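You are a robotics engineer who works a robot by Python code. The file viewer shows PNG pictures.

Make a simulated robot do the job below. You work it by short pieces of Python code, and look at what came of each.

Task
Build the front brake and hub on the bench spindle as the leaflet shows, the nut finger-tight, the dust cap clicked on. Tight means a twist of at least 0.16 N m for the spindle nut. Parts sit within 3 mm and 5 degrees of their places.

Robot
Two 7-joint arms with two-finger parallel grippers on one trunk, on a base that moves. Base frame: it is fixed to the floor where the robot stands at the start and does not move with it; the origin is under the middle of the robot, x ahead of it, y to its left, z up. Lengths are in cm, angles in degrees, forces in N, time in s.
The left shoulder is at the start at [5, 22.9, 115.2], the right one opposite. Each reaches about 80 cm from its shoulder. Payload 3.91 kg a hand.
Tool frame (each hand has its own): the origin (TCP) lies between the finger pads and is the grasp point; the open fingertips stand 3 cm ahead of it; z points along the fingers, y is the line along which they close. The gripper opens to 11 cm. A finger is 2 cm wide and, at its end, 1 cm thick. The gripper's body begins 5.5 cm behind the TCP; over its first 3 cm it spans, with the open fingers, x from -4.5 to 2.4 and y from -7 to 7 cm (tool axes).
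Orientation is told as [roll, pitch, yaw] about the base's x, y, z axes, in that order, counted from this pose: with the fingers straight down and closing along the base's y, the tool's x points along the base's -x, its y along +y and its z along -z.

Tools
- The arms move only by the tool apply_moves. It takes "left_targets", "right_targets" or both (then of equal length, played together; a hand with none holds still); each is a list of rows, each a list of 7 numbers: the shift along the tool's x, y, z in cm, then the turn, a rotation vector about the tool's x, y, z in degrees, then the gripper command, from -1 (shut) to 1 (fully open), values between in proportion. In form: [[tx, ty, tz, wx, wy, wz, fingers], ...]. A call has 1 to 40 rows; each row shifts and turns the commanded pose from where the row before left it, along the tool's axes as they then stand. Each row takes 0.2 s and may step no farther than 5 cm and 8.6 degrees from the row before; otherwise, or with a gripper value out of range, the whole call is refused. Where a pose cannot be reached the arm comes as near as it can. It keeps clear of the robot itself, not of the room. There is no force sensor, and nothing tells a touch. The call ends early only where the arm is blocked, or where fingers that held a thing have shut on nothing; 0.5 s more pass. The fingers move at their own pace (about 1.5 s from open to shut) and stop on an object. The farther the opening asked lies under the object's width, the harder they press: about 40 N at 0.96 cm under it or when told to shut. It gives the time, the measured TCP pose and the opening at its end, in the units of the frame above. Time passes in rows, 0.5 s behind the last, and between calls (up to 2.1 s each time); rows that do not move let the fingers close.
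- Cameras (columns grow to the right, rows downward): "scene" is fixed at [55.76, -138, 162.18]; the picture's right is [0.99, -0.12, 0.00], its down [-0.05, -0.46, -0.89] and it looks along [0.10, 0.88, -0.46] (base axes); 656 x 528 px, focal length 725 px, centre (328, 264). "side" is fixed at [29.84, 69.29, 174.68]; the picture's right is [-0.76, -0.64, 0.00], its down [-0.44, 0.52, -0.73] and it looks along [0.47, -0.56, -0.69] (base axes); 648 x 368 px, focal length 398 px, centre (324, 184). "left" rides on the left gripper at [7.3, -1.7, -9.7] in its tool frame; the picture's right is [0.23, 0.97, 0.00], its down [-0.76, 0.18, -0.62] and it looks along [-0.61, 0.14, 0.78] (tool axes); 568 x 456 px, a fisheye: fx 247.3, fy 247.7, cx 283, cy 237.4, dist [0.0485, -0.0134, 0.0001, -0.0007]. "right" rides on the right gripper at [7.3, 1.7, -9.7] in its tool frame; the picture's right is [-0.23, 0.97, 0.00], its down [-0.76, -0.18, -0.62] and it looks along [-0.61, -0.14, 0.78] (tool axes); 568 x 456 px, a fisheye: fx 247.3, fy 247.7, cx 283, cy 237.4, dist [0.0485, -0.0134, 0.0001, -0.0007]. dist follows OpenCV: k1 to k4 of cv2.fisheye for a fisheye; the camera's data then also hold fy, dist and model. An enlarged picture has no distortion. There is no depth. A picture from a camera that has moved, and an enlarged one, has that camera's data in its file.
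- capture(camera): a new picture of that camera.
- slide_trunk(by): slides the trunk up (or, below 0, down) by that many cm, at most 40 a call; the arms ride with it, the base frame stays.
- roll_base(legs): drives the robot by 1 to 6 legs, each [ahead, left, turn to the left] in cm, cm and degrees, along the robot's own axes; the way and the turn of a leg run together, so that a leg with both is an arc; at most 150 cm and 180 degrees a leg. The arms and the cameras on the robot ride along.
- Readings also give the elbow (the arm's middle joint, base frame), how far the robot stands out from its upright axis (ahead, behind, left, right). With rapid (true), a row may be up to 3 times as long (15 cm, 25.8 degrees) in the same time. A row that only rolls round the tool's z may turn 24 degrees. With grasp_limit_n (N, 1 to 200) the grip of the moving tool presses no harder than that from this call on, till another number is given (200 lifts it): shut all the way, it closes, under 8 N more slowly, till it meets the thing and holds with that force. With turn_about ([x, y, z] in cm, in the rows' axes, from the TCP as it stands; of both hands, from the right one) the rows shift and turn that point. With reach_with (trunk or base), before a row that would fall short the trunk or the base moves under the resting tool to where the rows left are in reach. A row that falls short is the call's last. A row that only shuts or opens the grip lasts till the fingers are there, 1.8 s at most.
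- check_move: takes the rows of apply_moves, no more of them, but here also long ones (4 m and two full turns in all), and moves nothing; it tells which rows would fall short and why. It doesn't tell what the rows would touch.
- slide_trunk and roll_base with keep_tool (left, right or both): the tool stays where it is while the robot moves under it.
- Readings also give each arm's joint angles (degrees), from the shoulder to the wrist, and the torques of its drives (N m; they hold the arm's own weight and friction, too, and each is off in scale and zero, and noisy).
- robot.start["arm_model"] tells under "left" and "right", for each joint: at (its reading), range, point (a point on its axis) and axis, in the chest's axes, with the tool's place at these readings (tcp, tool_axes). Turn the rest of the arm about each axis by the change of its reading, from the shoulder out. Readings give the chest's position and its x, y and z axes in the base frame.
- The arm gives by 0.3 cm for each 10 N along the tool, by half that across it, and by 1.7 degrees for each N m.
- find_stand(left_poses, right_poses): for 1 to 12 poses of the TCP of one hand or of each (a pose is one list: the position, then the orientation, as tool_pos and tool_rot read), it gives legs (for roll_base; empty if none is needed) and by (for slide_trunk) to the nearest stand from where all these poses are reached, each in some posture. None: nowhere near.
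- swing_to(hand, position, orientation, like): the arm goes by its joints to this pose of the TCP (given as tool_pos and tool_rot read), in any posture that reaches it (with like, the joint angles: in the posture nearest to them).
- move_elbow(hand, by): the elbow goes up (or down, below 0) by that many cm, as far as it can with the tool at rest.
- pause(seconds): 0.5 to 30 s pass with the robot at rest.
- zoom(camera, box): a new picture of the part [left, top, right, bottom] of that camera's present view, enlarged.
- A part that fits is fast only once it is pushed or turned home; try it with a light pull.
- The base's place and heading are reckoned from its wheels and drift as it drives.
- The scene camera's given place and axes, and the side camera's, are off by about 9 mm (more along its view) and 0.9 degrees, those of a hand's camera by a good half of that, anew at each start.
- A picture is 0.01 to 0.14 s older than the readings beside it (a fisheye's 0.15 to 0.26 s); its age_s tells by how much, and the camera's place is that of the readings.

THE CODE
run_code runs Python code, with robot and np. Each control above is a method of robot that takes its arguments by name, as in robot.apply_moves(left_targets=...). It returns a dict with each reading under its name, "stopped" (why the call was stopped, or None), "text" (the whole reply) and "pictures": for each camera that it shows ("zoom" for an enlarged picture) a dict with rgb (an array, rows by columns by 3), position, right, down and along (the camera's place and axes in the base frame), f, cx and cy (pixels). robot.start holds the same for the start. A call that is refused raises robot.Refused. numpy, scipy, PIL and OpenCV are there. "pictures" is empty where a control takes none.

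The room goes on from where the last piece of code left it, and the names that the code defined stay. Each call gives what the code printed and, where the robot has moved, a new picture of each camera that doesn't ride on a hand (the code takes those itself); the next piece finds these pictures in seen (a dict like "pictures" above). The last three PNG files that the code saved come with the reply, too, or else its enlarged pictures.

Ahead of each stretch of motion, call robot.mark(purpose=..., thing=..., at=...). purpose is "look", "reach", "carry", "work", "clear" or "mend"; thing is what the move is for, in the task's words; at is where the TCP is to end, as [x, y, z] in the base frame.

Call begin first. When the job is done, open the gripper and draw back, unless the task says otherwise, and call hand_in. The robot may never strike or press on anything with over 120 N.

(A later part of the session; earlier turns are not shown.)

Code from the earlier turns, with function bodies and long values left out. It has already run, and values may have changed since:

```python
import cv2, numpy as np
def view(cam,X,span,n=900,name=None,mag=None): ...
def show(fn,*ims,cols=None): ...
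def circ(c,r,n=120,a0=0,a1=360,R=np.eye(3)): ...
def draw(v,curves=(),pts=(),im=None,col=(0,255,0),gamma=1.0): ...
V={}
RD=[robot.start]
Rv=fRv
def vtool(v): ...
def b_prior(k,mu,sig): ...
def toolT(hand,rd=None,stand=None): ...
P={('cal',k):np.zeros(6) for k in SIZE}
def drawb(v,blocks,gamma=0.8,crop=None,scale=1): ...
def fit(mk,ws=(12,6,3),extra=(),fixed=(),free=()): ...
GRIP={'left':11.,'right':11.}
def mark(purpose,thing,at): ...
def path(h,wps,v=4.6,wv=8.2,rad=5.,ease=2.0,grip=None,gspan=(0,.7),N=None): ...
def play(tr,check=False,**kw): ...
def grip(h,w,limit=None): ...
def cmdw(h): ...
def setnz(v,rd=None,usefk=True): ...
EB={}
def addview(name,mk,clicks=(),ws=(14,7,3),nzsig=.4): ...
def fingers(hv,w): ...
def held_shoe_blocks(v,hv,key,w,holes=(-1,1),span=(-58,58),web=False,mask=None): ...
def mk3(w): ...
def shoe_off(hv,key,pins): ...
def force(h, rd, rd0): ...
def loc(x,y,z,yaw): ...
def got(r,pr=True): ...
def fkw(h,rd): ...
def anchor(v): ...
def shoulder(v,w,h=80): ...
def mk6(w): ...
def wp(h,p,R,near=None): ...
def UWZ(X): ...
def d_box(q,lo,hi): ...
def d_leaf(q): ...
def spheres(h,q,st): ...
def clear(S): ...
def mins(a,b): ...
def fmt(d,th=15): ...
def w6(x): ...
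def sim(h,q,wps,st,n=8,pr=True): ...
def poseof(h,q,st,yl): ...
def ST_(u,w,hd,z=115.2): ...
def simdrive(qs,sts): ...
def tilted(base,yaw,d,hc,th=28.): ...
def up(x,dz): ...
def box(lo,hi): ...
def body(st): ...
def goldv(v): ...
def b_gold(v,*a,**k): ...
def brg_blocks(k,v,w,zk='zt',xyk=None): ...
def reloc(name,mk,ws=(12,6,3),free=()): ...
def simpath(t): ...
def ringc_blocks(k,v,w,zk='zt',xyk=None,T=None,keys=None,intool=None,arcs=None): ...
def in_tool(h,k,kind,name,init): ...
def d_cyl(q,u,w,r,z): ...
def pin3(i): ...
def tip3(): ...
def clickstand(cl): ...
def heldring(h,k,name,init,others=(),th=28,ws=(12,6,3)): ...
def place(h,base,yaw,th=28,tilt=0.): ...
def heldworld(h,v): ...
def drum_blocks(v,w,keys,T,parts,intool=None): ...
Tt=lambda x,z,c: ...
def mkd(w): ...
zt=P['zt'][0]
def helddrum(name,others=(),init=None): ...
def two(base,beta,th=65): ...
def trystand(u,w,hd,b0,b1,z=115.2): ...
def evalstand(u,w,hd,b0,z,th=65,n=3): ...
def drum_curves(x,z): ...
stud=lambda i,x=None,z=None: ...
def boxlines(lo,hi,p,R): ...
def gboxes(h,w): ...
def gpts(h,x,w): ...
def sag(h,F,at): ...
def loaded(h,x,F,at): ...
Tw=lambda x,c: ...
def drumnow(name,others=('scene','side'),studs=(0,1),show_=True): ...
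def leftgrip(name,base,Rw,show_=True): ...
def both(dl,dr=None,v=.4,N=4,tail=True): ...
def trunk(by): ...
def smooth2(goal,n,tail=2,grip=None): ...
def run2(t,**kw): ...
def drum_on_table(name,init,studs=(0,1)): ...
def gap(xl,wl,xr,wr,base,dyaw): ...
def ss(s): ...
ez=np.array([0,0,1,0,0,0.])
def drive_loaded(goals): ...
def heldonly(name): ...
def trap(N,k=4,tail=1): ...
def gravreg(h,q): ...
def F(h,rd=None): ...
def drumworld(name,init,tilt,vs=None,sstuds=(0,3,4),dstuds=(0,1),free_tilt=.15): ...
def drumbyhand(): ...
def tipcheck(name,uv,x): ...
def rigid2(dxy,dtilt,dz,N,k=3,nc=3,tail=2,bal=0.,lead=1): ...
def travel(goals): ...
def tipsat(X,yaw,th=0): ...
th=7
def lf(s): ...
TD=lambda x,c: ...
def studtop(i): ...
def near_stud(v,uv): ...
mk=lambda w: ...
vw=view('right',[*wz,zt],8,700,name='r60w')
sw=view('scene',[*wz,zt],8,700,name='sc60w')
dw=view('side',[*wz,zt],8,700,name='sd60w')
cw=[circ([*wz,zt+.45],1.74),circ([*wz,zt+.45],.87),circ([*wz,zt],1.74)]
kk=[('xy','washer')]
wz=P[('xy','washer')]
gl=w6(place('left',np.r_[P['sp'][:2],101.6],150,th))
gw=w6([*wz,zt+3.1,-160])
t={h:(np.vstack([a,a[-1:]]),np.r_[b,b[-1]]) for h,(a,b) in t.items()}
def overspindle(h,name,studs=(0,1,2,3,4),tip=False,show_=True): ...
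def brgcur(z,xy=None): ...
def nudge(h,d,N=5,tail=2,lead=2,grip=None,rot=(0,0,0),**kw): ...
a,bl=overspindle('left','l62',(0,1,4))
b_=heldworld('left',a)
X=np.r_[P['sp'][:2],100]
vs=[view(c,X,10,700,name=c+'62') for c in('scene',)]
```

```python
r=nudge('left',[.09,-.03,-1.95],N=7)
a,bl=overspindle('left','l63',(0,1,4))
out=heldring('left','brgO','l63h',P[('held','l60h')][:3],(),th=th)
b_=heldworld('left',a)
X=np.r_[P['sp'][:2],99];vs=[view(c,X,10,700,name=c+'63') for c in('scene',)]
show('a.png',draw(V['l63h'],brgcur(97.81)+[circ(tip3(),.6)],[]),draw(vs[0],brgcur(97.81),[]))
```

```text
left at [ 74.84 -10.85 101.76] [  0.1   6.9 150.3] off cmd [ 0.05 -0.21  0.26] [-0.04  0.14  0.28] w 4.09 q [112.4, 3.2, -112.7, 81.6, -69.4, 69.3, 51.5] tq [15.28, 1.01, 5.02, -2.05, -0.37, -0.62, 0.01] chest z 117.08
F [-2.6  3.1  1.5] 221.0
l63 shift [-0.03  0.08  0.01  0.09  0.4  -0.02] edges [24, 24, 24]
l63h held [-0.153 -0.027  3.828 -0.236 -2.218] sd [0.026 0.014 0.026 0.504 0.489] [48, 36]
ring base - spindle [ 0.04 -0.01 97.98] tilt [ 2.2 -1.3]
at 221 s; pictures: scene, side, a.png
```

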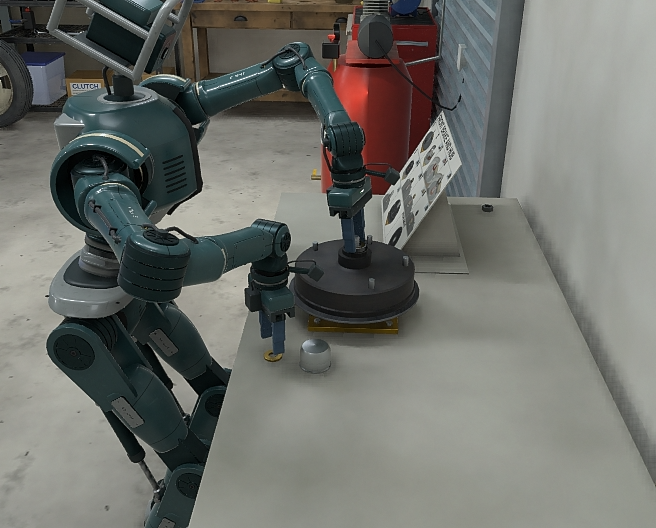

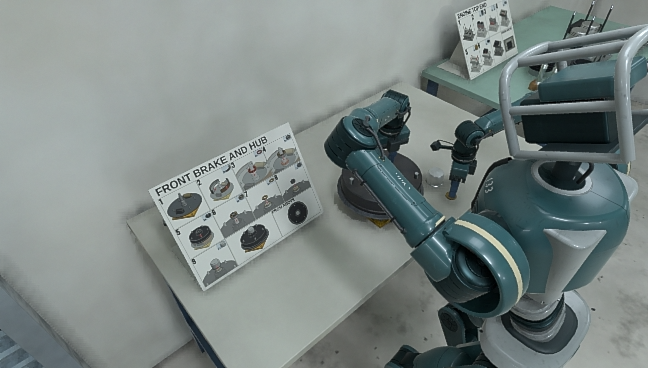

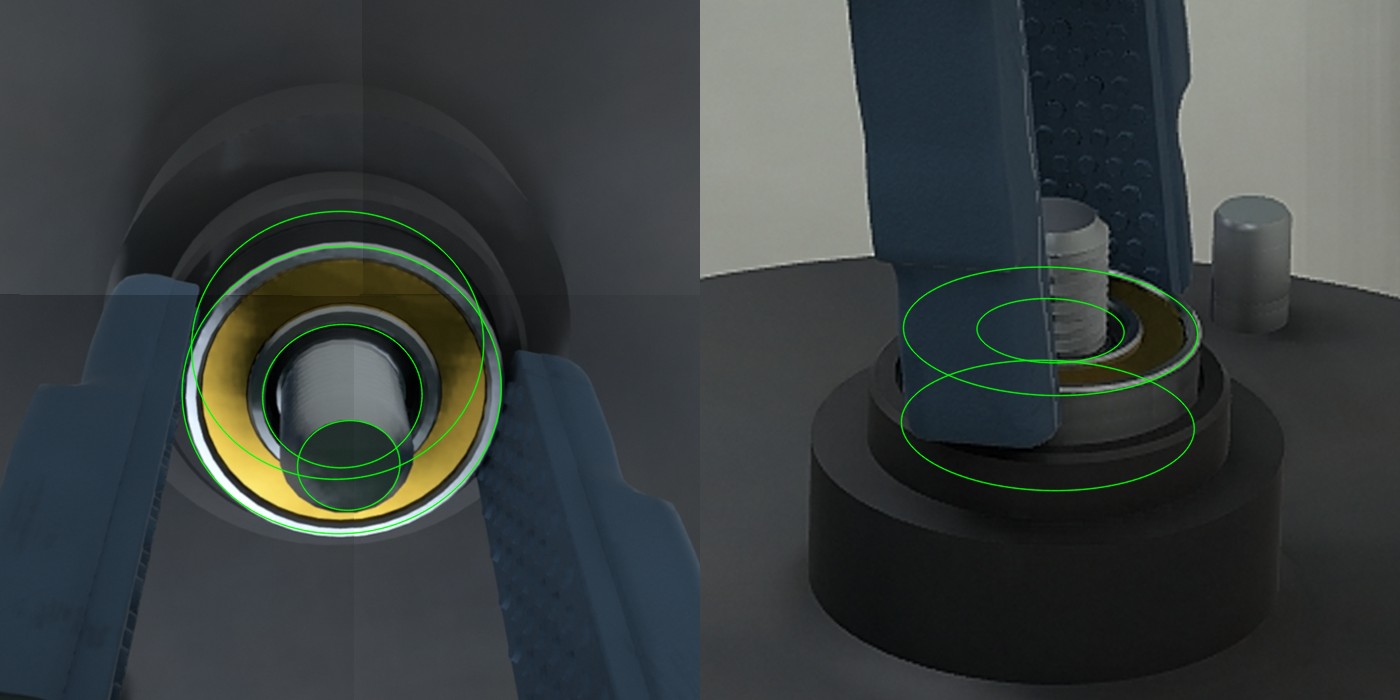

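```python
mark('clear','outer bearing',loc(43,14,118,165)[:3])
X0=cmdw('left');r=play({'left':(np.array([X0+[-.05,.05,.1,0,0,0]]),np.array([5.6]))})
def ringon(k,name,hv,z0,others=('scene',),blocks=None):
    key=('on',name);P[key]=np.r_[P['sp'][:2],z0,0,0];x0=P[key].copy()
    T=lambda x,c:x[:3]+c@Rv([-x[4],x[3],0]).T
    vs=list(hv)+[view(c,np.r_[P['sp'][:2],z0+1],10,800,name=name+c) for c in others]
    mk=lambda w:sum([blocks(v,w,[key],T) for v in vs],[])
    bl,sd=fit(mk,ws=(10,6,3),fixed=[q for q in P if q!=key],extra=[b_prior(key,x0,[.5,.5,.5,4,4])])
    x=P[key];print(name,'off',(x[:2]-P['sp'][:2]).round(3),'base z',x[2].round(3),'tilt',x[3:].round(1),[int(q[3]['ok'].sum()) for q in bl]);return x,vs,bl
def gold_blocks(v,w,keys,T):
    return [b_gold(v,keys,(lambda x,r=r:T(x,circ([0,0,1.5],r,49))),w) for r in P[('gold','brgO')]]
a,bl=overspindle('left','l64',(0,1,4));a2=view('left',np.r_[P['sp'][:2],99.3],9,800,name='l64b')
x,vs,bl=ringon('brgO','b64',[a2],97.81,blocks=gold_blocks)
show('a.png',*[drawb(v,bl) for v in vs])
vw=view('right',[*wz,zt+.5],12,800,name='r64w');setnz(vw)
addview('r64w',lambda w:ringc_blocks('washer',vw,w),ws=(14,7,3));blw=EB.pop('r64w');print(vtool(vw)[0],cmdw('right'))
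sw=view('scene',[*wz,zt+2],12,800,name='sc64w')
show('b.png',drawb(vw,blw),draw(sw,cw+fingers(vw,RD[-1]['right_grip_width']),[]))
```

```text
left at [ 74.85 -10.7  101.66] [  0.1   7.  150.3] off cmd [ 0.11 -0.11  0.06] [-0.09  0.05  0.28] w 5.57 q [112.4, 3.2, -112.8, 81.8, -69.5, 69.2, 51.6] tq [15.35, 1.23, 5.27, -1.59, -0.08, 0.04, 0.02] chest z 117.08
l64 shift [ 0.05  0.01 -0.04  0.07  0.37  0.01] edges [24, 24, 24]
b64 off [ 0.017 -0.036] base z 97.847 tilt [0.7 0.6] [49, 38, 20, 16]
r64w shift [-0.03 -0.03 -0.1  -0.07  0.4  -0.  ] edges [70, 66]
[ 57.622 -26.49   89.62 ] [  57.632  -26.503   89.648 -160.       0.       0.   ]
at 222 s; pictures: scene, side, a.png, b.png
```

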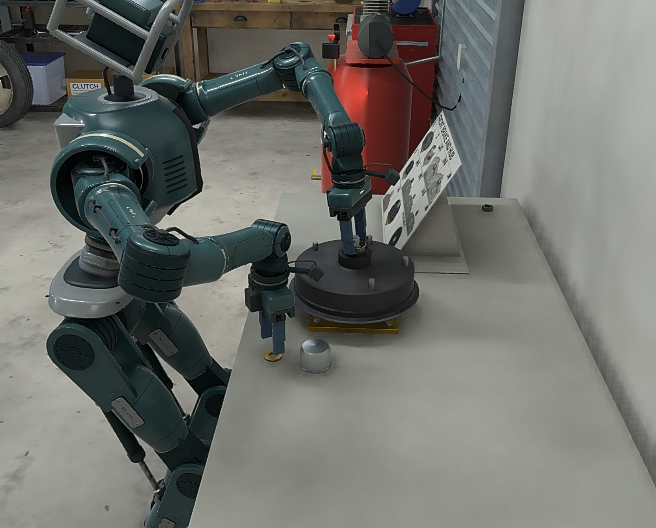

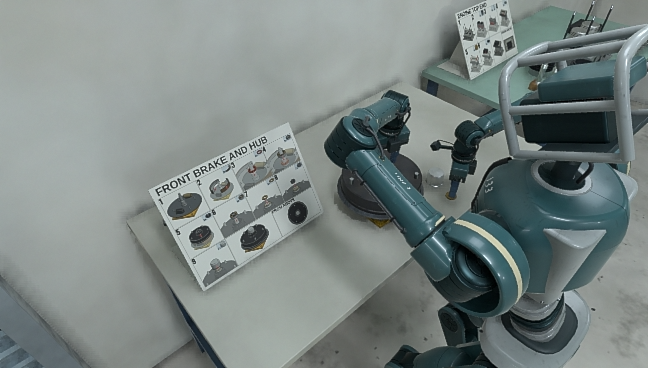

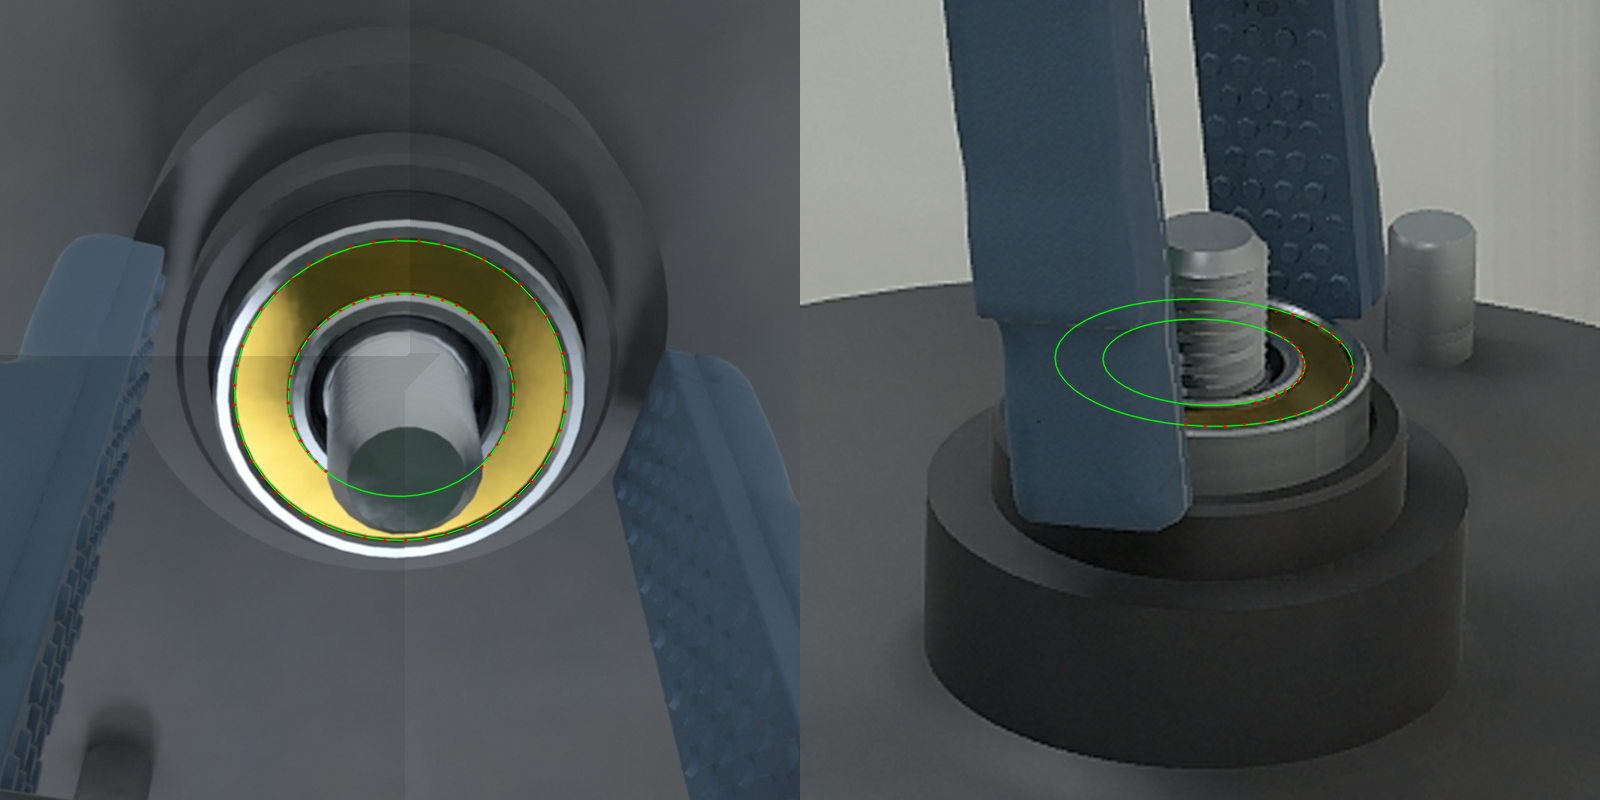

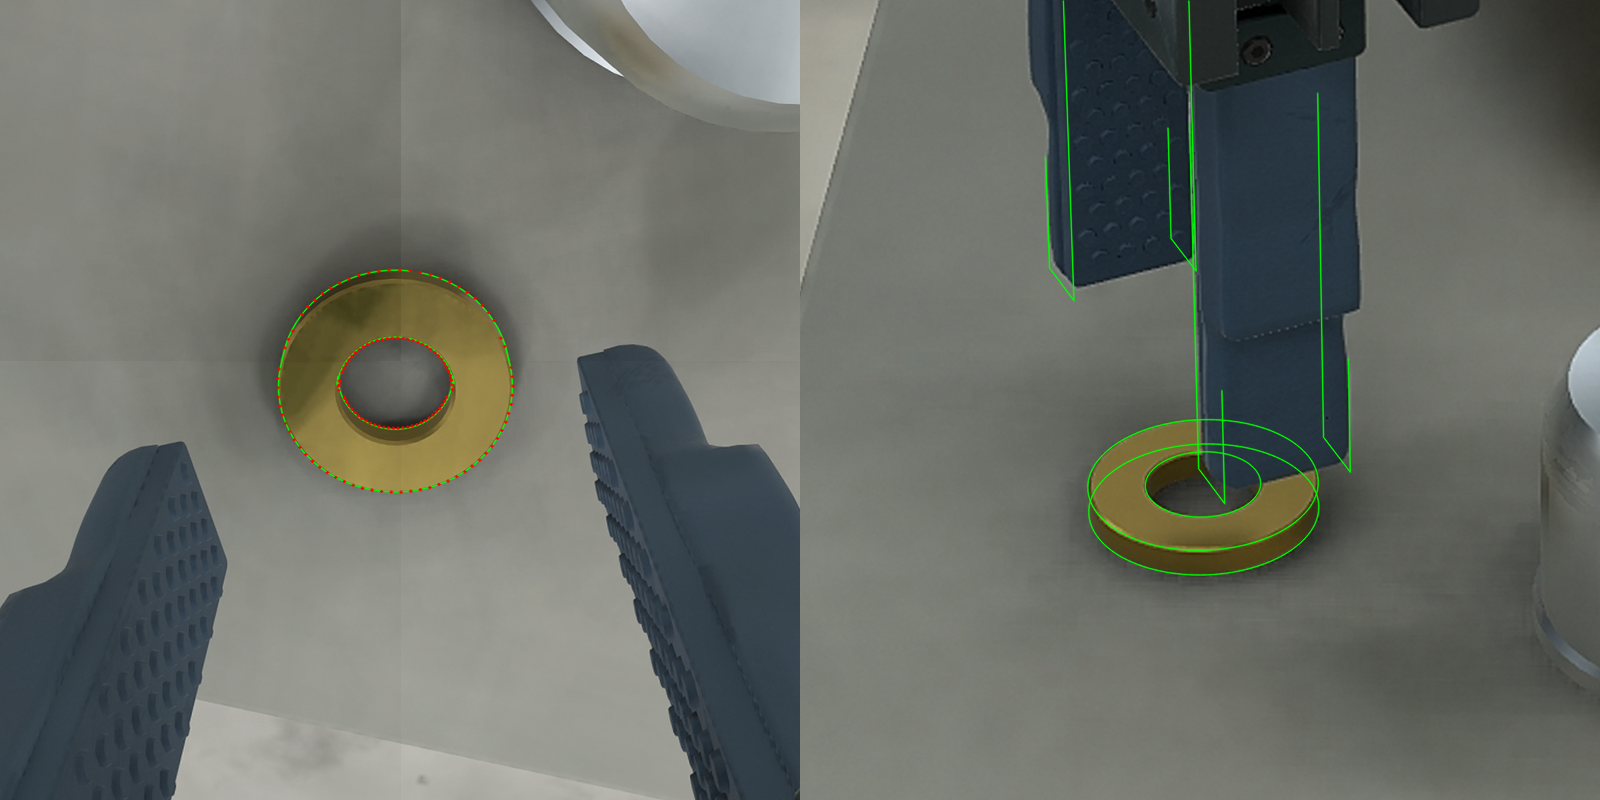

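```python
trL=w6(loc(41,17,118,170));trL[5]=3
gw=w6([*wz,zt+3.02,-160])
t={'left':path('left',[up(cmdw('left'),6),trL],rad=3,grip=4.9,gspan=(.3,.9)),'right':path('right',[gw],v=.7,grip=4.6)}
simpath(t);assert play(t,check=True)
mark('reach','washer',gw[:3]);r=play(t);print(F('right'))
vw=view('right',[*wz,zt+.5],9,800,name='r65w');setnz(vw)
addview('r65w',lambda w:ringc_blocks('washer',vw,w),ws=(14,7,3));blw=EB.pop('r65w');print(vtool(vw)[0],cmdw('right'))
sw=view('scene',[*wz,zt+1],8,800,name='sc65w');dw=view('side',[*wz,zt+1],8,800,name='sd65w')
show('b.png',draw(vw,fingers(vw,RD[-1]['right_grip_width']),[]),draw(sw,fingers(vw,RD[-1]['right_grip_width']),[]));show('a.png',draw(dw,fingers(vw,RD[-1]['right_grip_width']),[]))
```

```text
left 11 rows q [ 135.   41. -109.  104.  -58.   92.   48.] err 0.00 marg 23 {'spindle': 1.6, 'plate': 5.0}
right 8 rows q [  88.   61. -112.  128. -106.   72.   41.] err 0.00 marg 14 {'table': 0.6, 'spindle': 13.5, 'plate': 3.1, 'cap': 1.7}
arms apart 9.1
11 rows: every row is in reach
left at [ 71.86  11.81 118.  ] [  0.3   3.1 160.5] off cmd [0.02 0.04 0.  ] [-0.32  0.01 -0.22] w 4.99 q [134.2, 41.2, -108.5, 104.0, -58.0, 92.0, 48.3] tq [11.41, -3.68, 4.91, -2.66, -0.06, 0.2, -0.01] chest z 117.03
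right at [ 57.6  -26.68  87.05] [   0.1    0.1 -159.8] off cmd [-0.04 -0.18 -0.02] [-0.06 -0.13  0.19] w 4.66 q [87.4, 61.5, -111.2, 128.3, -106.1, 72.6, 40.1] tq [8.56, -0.69, 4.8, 1.76, -0.04, 0.12, -0.01] chest z 117.03
[ 0.2 -0.1 -1.2]
r65w shift [-0.03  0.04 -0.12 -0.13  0.51  0.  ] edges [69, 50]
[ 57.532 -26.613  86.946] [  57.632  -26.503   87.068 -160.       0.       0.   ]
at 224 s; pictures: scene, side, b.png, a.png
```

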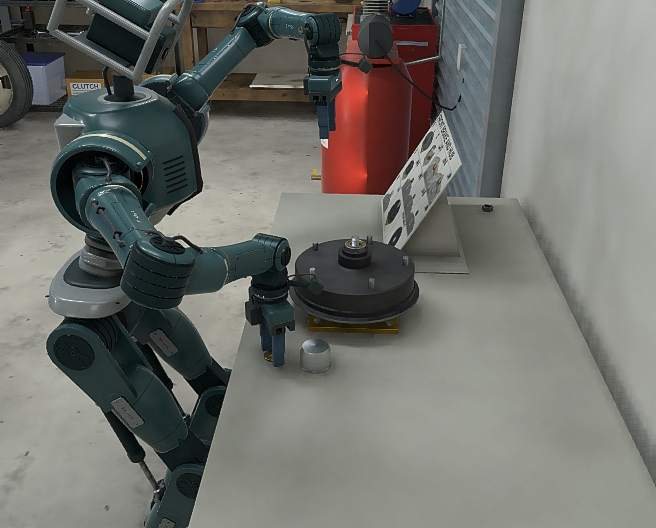

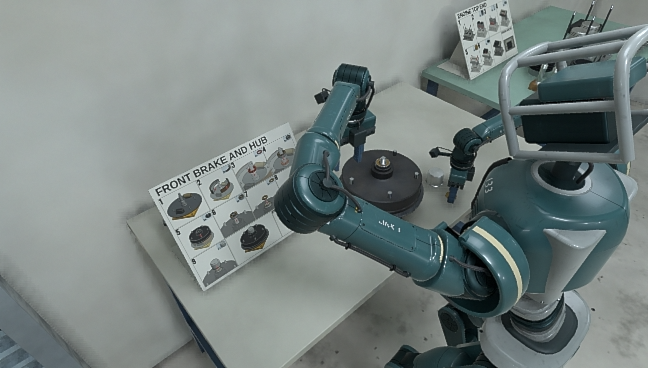

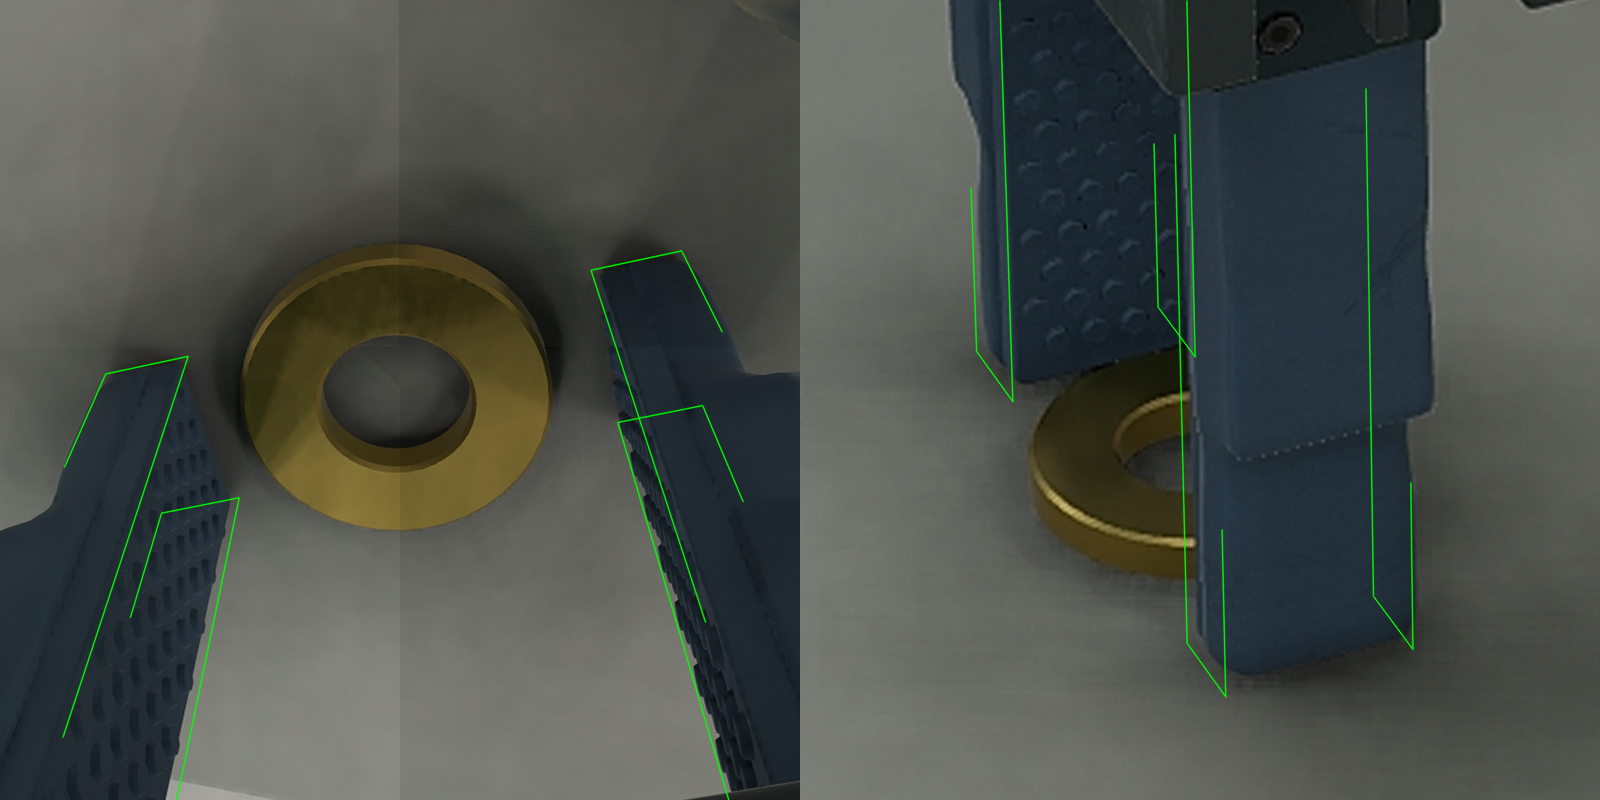

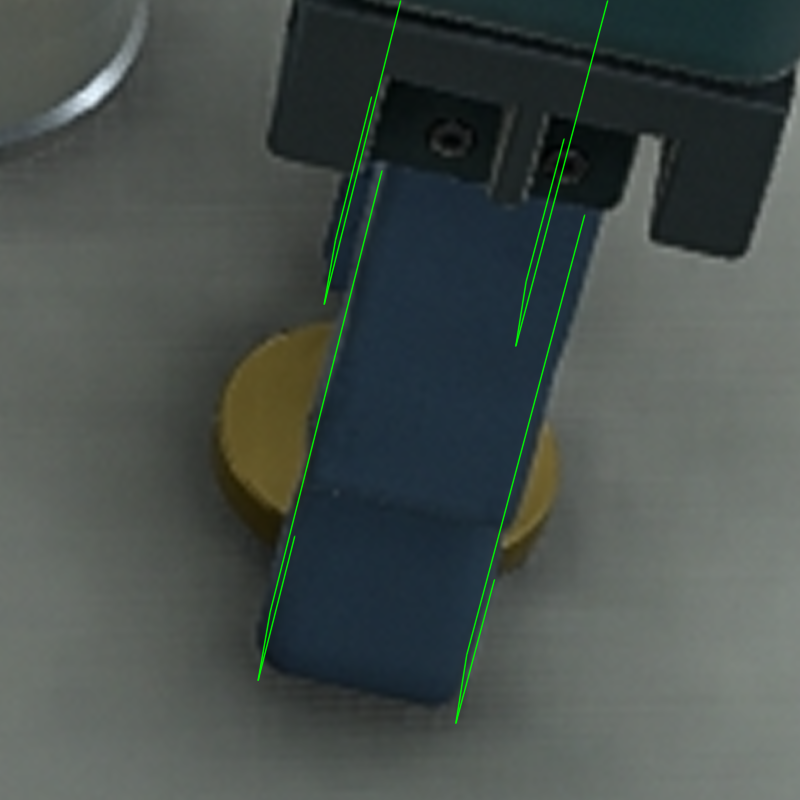

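```python
grip('right',0,25)
print(F('right'))
out=heldring('right','washer','r66h',np.array([0,0,2.97]),(),th=0)
assert 3.2<RD[-1]['right_grip_width']<3.7
gp=w6(place('right',np.r_[P['sp'][:2],101.5],-125,0));g0=cmdw('right');print(gp)
t={'right':path('right',[up(g0,13),[*(gp[:2]*.75+g0[:2]*.25),109,-130],gp],rad=4)}
t={h:(np.vstack([a,a[-1:]]),np.r_[b,b[-1]]) for h,(a,b) in t.items()}
simpath(t);print(t['right'][0][:,:4].round(1));assert play(t,check=True)
```

```text
right at [ 57.61 -26.68  87.05] [   0.1    0.1 -159.8] off cmd [-0.03 -0.18 -0.02] [-0.06 -0.13  0.19] w 3.37 q [87.5, 61.5, -111.2, 128.3, -106.1, 72.6, 40.1] tq [8.39, -0.36, 4.85, 1.79, -0.04, 0.07, -0.04] chest z 117.03
[ 0.2 -0.1 -0.9]
r66h held [0.156 0.006 2.897 0.45  1.22 ] sd [0.022 0.007 0.038 0.596 0.527] [65, 63]
[  75.018  -10.954  104.397 -125.       0.       0.   ]
right 14 rows q [102.  20. -95.  87. -79.  90.   2.] err 0.00 marg 12 {'table': 1.8, 'spindle': 2.3, 'plate': 3.7, 'cap': 1.7}
arms apart 10.8
[[  57.6  -26.5   88.3 -160. ]
 [  57.6  -26.5   91.2 -160. ]
 [  57.6  -26.5   95.5 -160. ]
 [  58.3  -25.9   99.6 -158.4]
 [  60.8  -23.7  102.2 -152.7]
 [  63.6  -21.1  104.2 -146.2]
 [  66.5  -18.6  106.1 -139.6]
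 [  69.4  -16.   107.8 -133.1]
 [  72.5  -13.2  107.  -128. ]
 [  74.2  -11.7  105.3 -125.9]
 [  74.9  -11.   104.5 -125.1]
 [  75.   -11.   104.4 -125. ]
 [  75.   -11.   104.4 -125. ]
 [  75.   -11.   104.4 -125. ]]
14 rows: every row is in reach
at 225 s; pictures: scene, side, 2056_zoom.png, 2057_zoom.png, 2058_zoom.png
```

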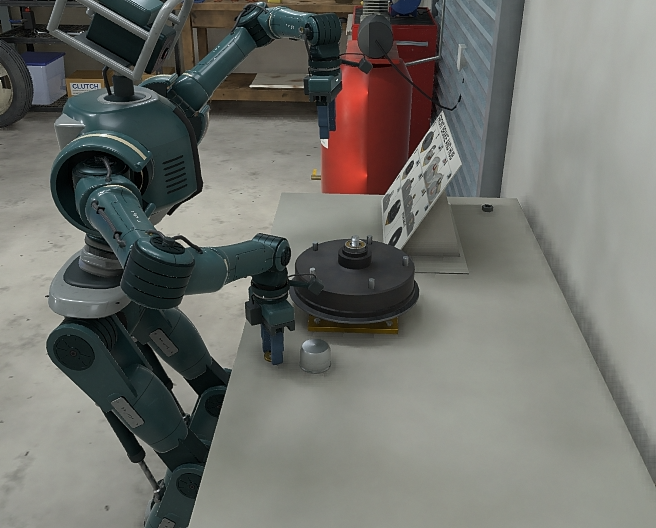

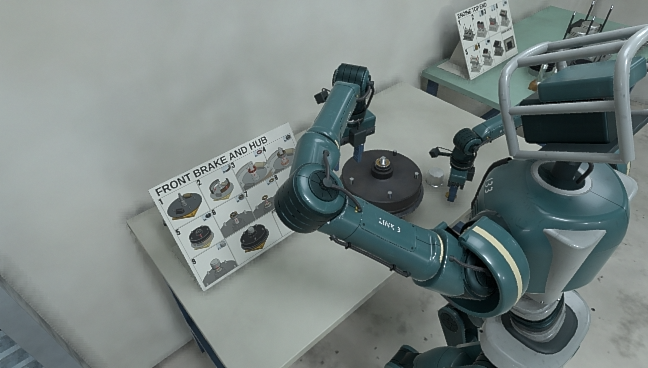

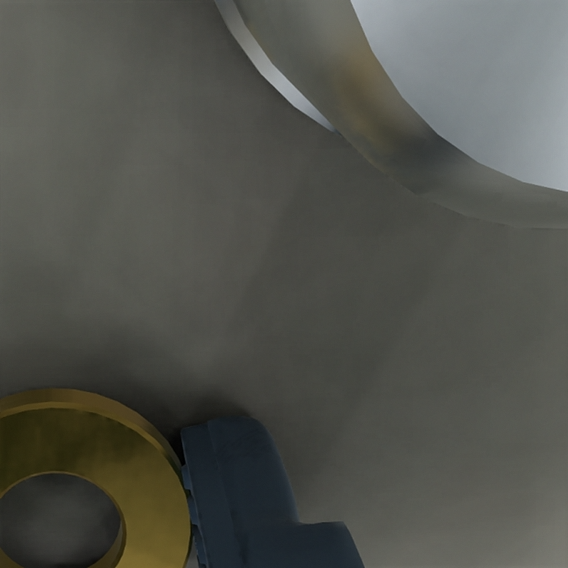

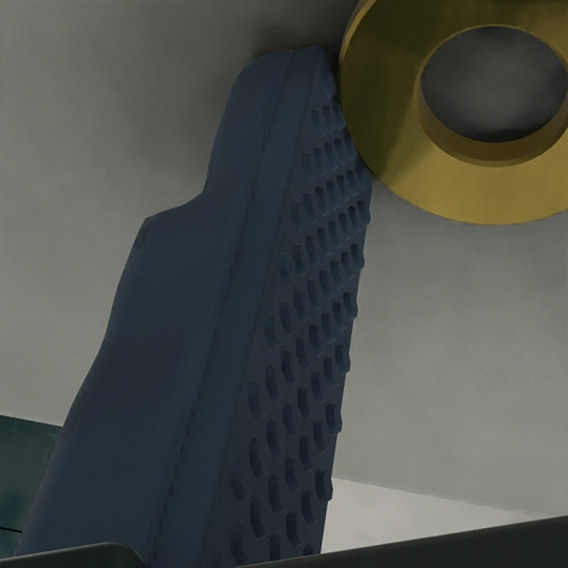

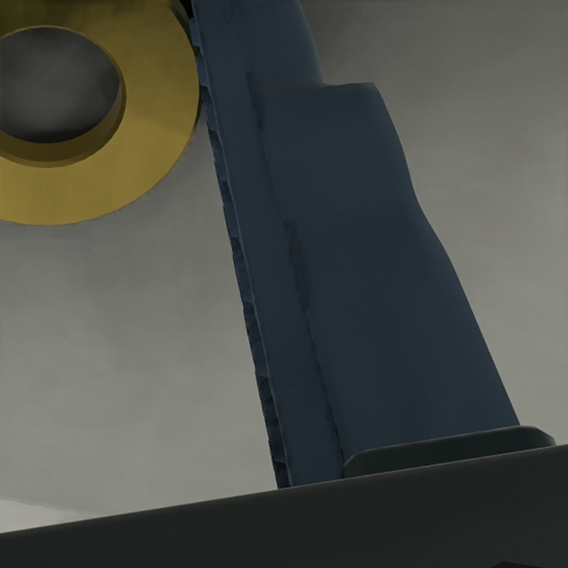

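```python
gp[2]+=.1
t={'right':path('right',[up(g0,13),[*(gp[:2]*.92+g0[:2]*.08),109,-127],gp],rad=4)}
t={h:(np.vstack([a,a[-1:]]),np.r_[b,b[-1]]) for h,(a,b) in t.items()}
simpath(t);assert play(t,check=True)
mark('carry','washer',gp[:3]-[0,0,2.3]);r=play(t)
def washer_now(name,z0,studs=(0,1,2)):
    a,bl=overspindle('right',name,studs)
    out=heldring('right','washer',name+'h',P[('held','r66h')][:3],(),th=0);b_=heldworld('right',a)
    l,bll=overspindle('left',name+'l',(0,1,2));l2=view('left',np.r_[P['sp'][:2],z0],9,700,name=name+'l2')
    wb=lambda v,w,keys,T:ringc_blocks('washer',v,w,T=T,keys=keys)
    x,vs,bl=ringon('washer',name+'w',[V[name+'h'],l2],b_[2],('scene','side'),wb)
    show('a.png',*[drawb(v,bl,scale=.7) for v in vs[:2]]);show('b.png',*[drawb(v,bl,scale=.7) for v in vs[2:]]);return x
x=washer_now('r67',101.6)
```

```text
right 14 rows q [102.  20. -95.  87. -79.  90.   2.] err 0.00 marg 12 {'table': 1.8, 'spindle': 2.3, 'plate': 3.7, 'cap': 1.7}
arms apart 10.8
14 rows: every row is in reach
right at [ 74.99 -10.88 104.43] [   0.    -0.1 -125.2] off cmd [-0.03  0.07 -0.07] [-0.08  0.06 -0.21] w 3.35 q [102.7, 20.0, -95.3, 87.3, -78.0, 89.9, 2.6] tq [13.53, 0.27, 6.02, -0.65, -0.09, 0.03, 0.0] chest z 116.84
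r67 shift [-0.11 -0.02 -0.09  0.2   0.02 -0.08] edges [23, 24, 24]
r67h held [ 0.14  -0.     2.922  0.604  0.688] sd [0.02  0.006 0.036 0.542 0.498] [61, 71]
ring base - spindle [ -0.19   0.04 101.56] tilt [-0.7 -0.3]
r67l shift [-0.02  0.06 -0.07  0.    0.02 -0.  ] edges [24, 24, 24]
r67w off [-0.193  0.028] base z 101.556 tilt [0.8 0.1] [61, 61, 46, 56, 40, 53, 25, 28]
at 228 s; pictures: scene, side, a.png, b.png
```

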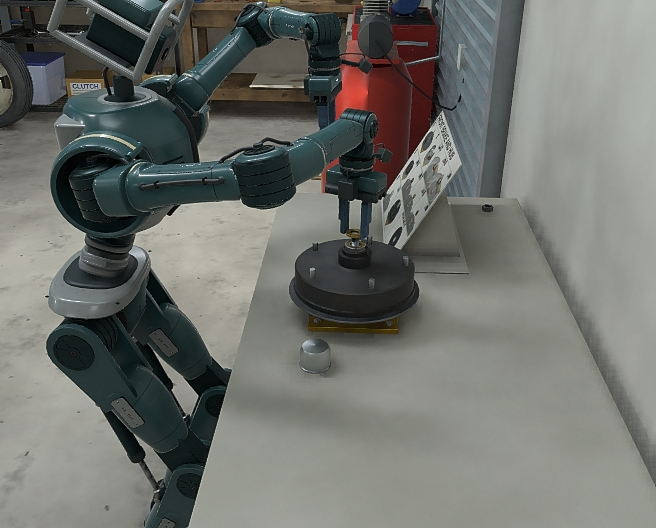

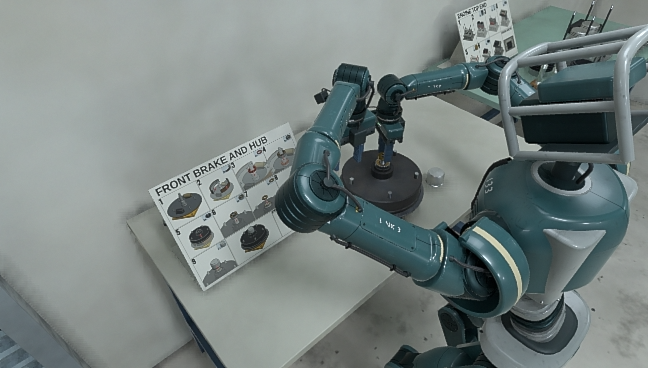

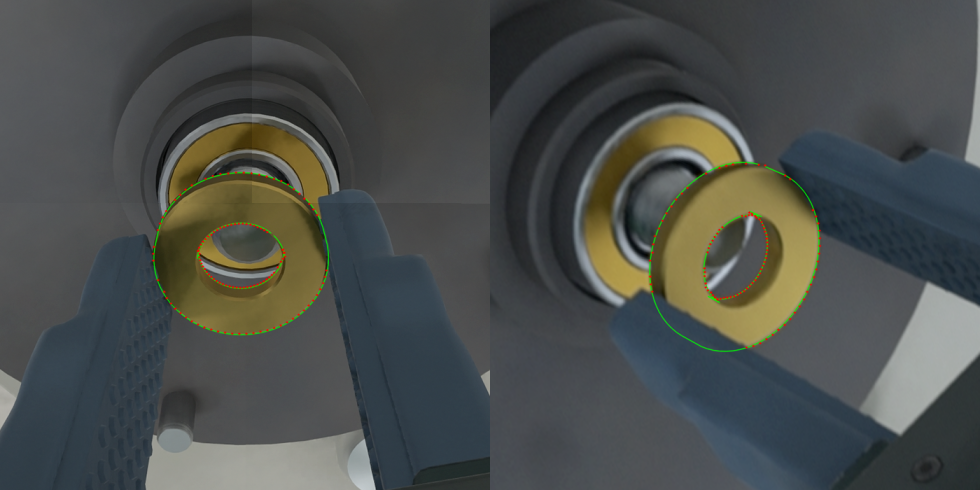

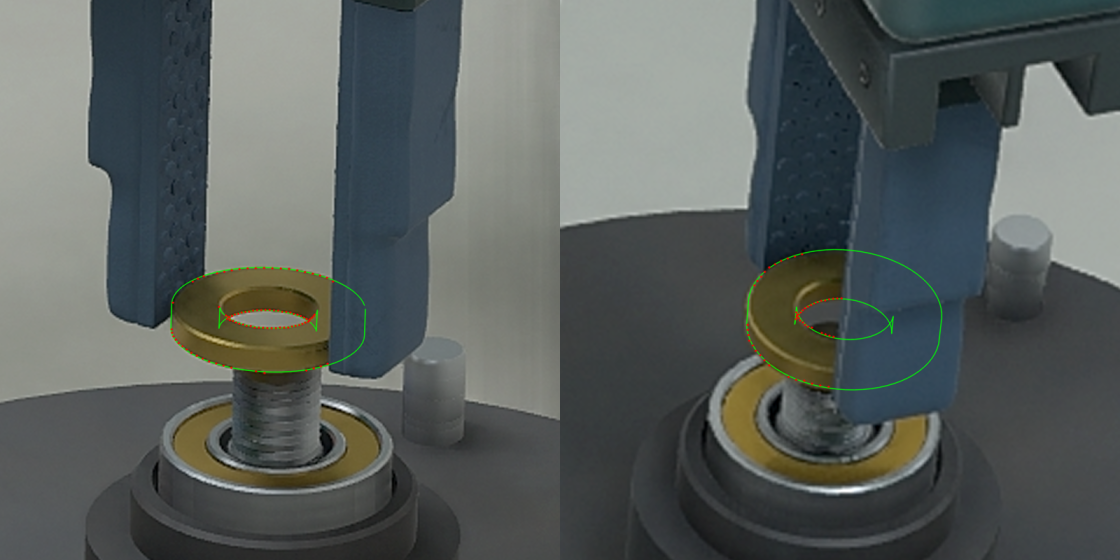

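```python
r=nudge('right',[.19,-.03,-.55],N=3,lead=1.5)
x=washer_now('r68',101.0)
```

```text
right at [ 75.1  -10.95 104.02] [   0.    -0.1 -125.2] off cmd [-0.11  0.04  0.07] [-0.08  0.06 -0.21] w 3.35 q [102.1, 20.0, -95.6, 86.8, -78.4, 89.5, 2.1] tq [13.05, 0.26, 5.47, -0.7, -0.26, 0.12, -0.01] chest z 116.85
F [-0.4  0.8  1. ] 229.0
r68 shift [-0.   -0.02 -0.1   0.21 -0.01 -0.03] edges [24, 24, 24]
r68h held [ 0.133 -0.003  2.94   1.778 -0.339] sd [0.021 0.006 0.037 0.595 0.57 ] [65, 49]
ring base - spindle [  0.09  -0.11 100.98] tilt [-1.   1.2]
r68l shift [-0.03  0.07 -0.06 -0.04  0.04 -0.03] edges [24, 24, 24]
r68w off [ 0.088 -0.095] base z 101.023 tilt [0.8 0.9] [59, 48, 45, 52, 38, 50, 21, 24]
at 229 s; pictures: scene, side, a.png, b.png
```

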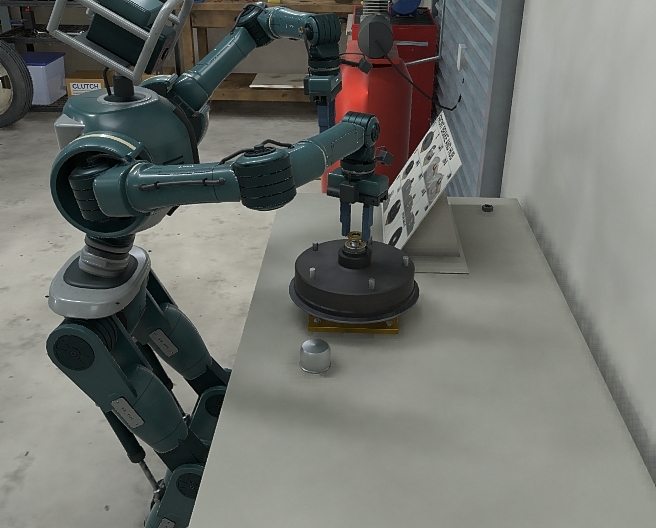

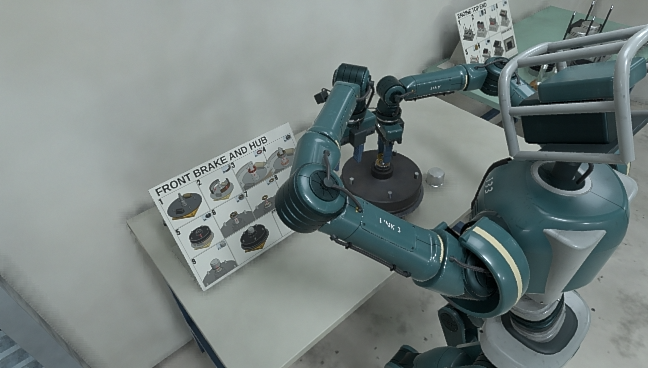

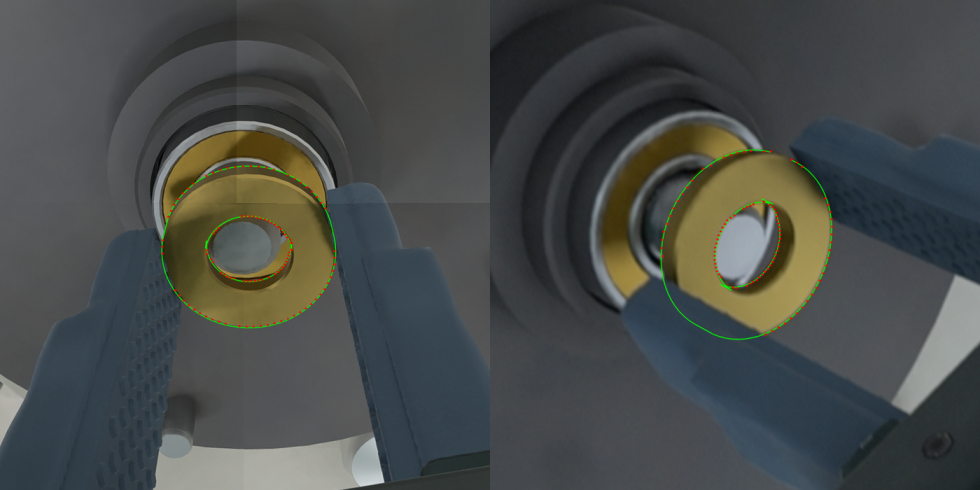

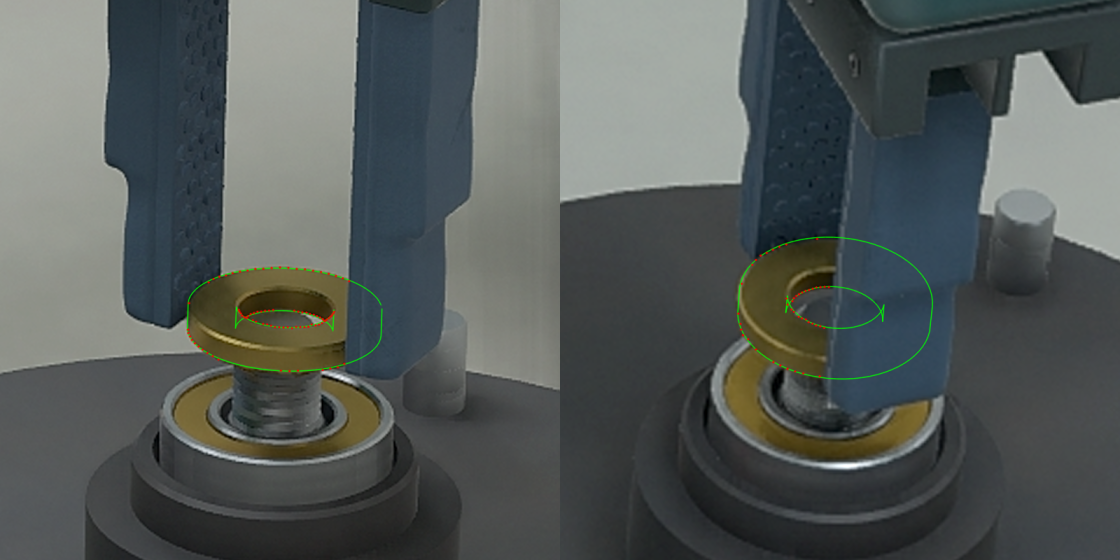

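```python
r=nudge('right',[-.07,.08,-1.85],N=8,lead=1)
x=washer_now('r69',99.4)
```

```text
right at [ 75.12 -10.85 102.38] [   0.1    0.  -125.2] off cmd [-0.02  0.06  0.28] [-0.06 -0.08 -0.21] w 3.35 q [100.7, 20.1, -96.4, 87.5, -79.8, 87.8, 2.6] tq [11.24, 0.03, 4.01, -0.21, -0.11, 0.18, -0.06] chest z 116.85
F [0.4 0.7 5.2] 231.1
r69 shift [-0.07  0.02 -0.13  0.08 -0.03 -0.02] edges [24, 24, 24]
r69h held [0.156 0.007 2.896 0.582 0.952] sd [0.023 0.008 0.041 0.621 0.584] [57, 31]
ring base - spindle [ 0.05  0.07 99.44] tilt [-1.1 -0.5]
r69l shift [-0.07  0.04 -0.04  0.02  0.01 -0.02] edges [24, 24, 24]
r69w off [0.029 0.046] base z 99.408 tilt [0.3 0.7] [53, 30, 34, 10, 37, 39, 20, 19]
at 231 s; pictures: scene, side, a.png, b.png
```

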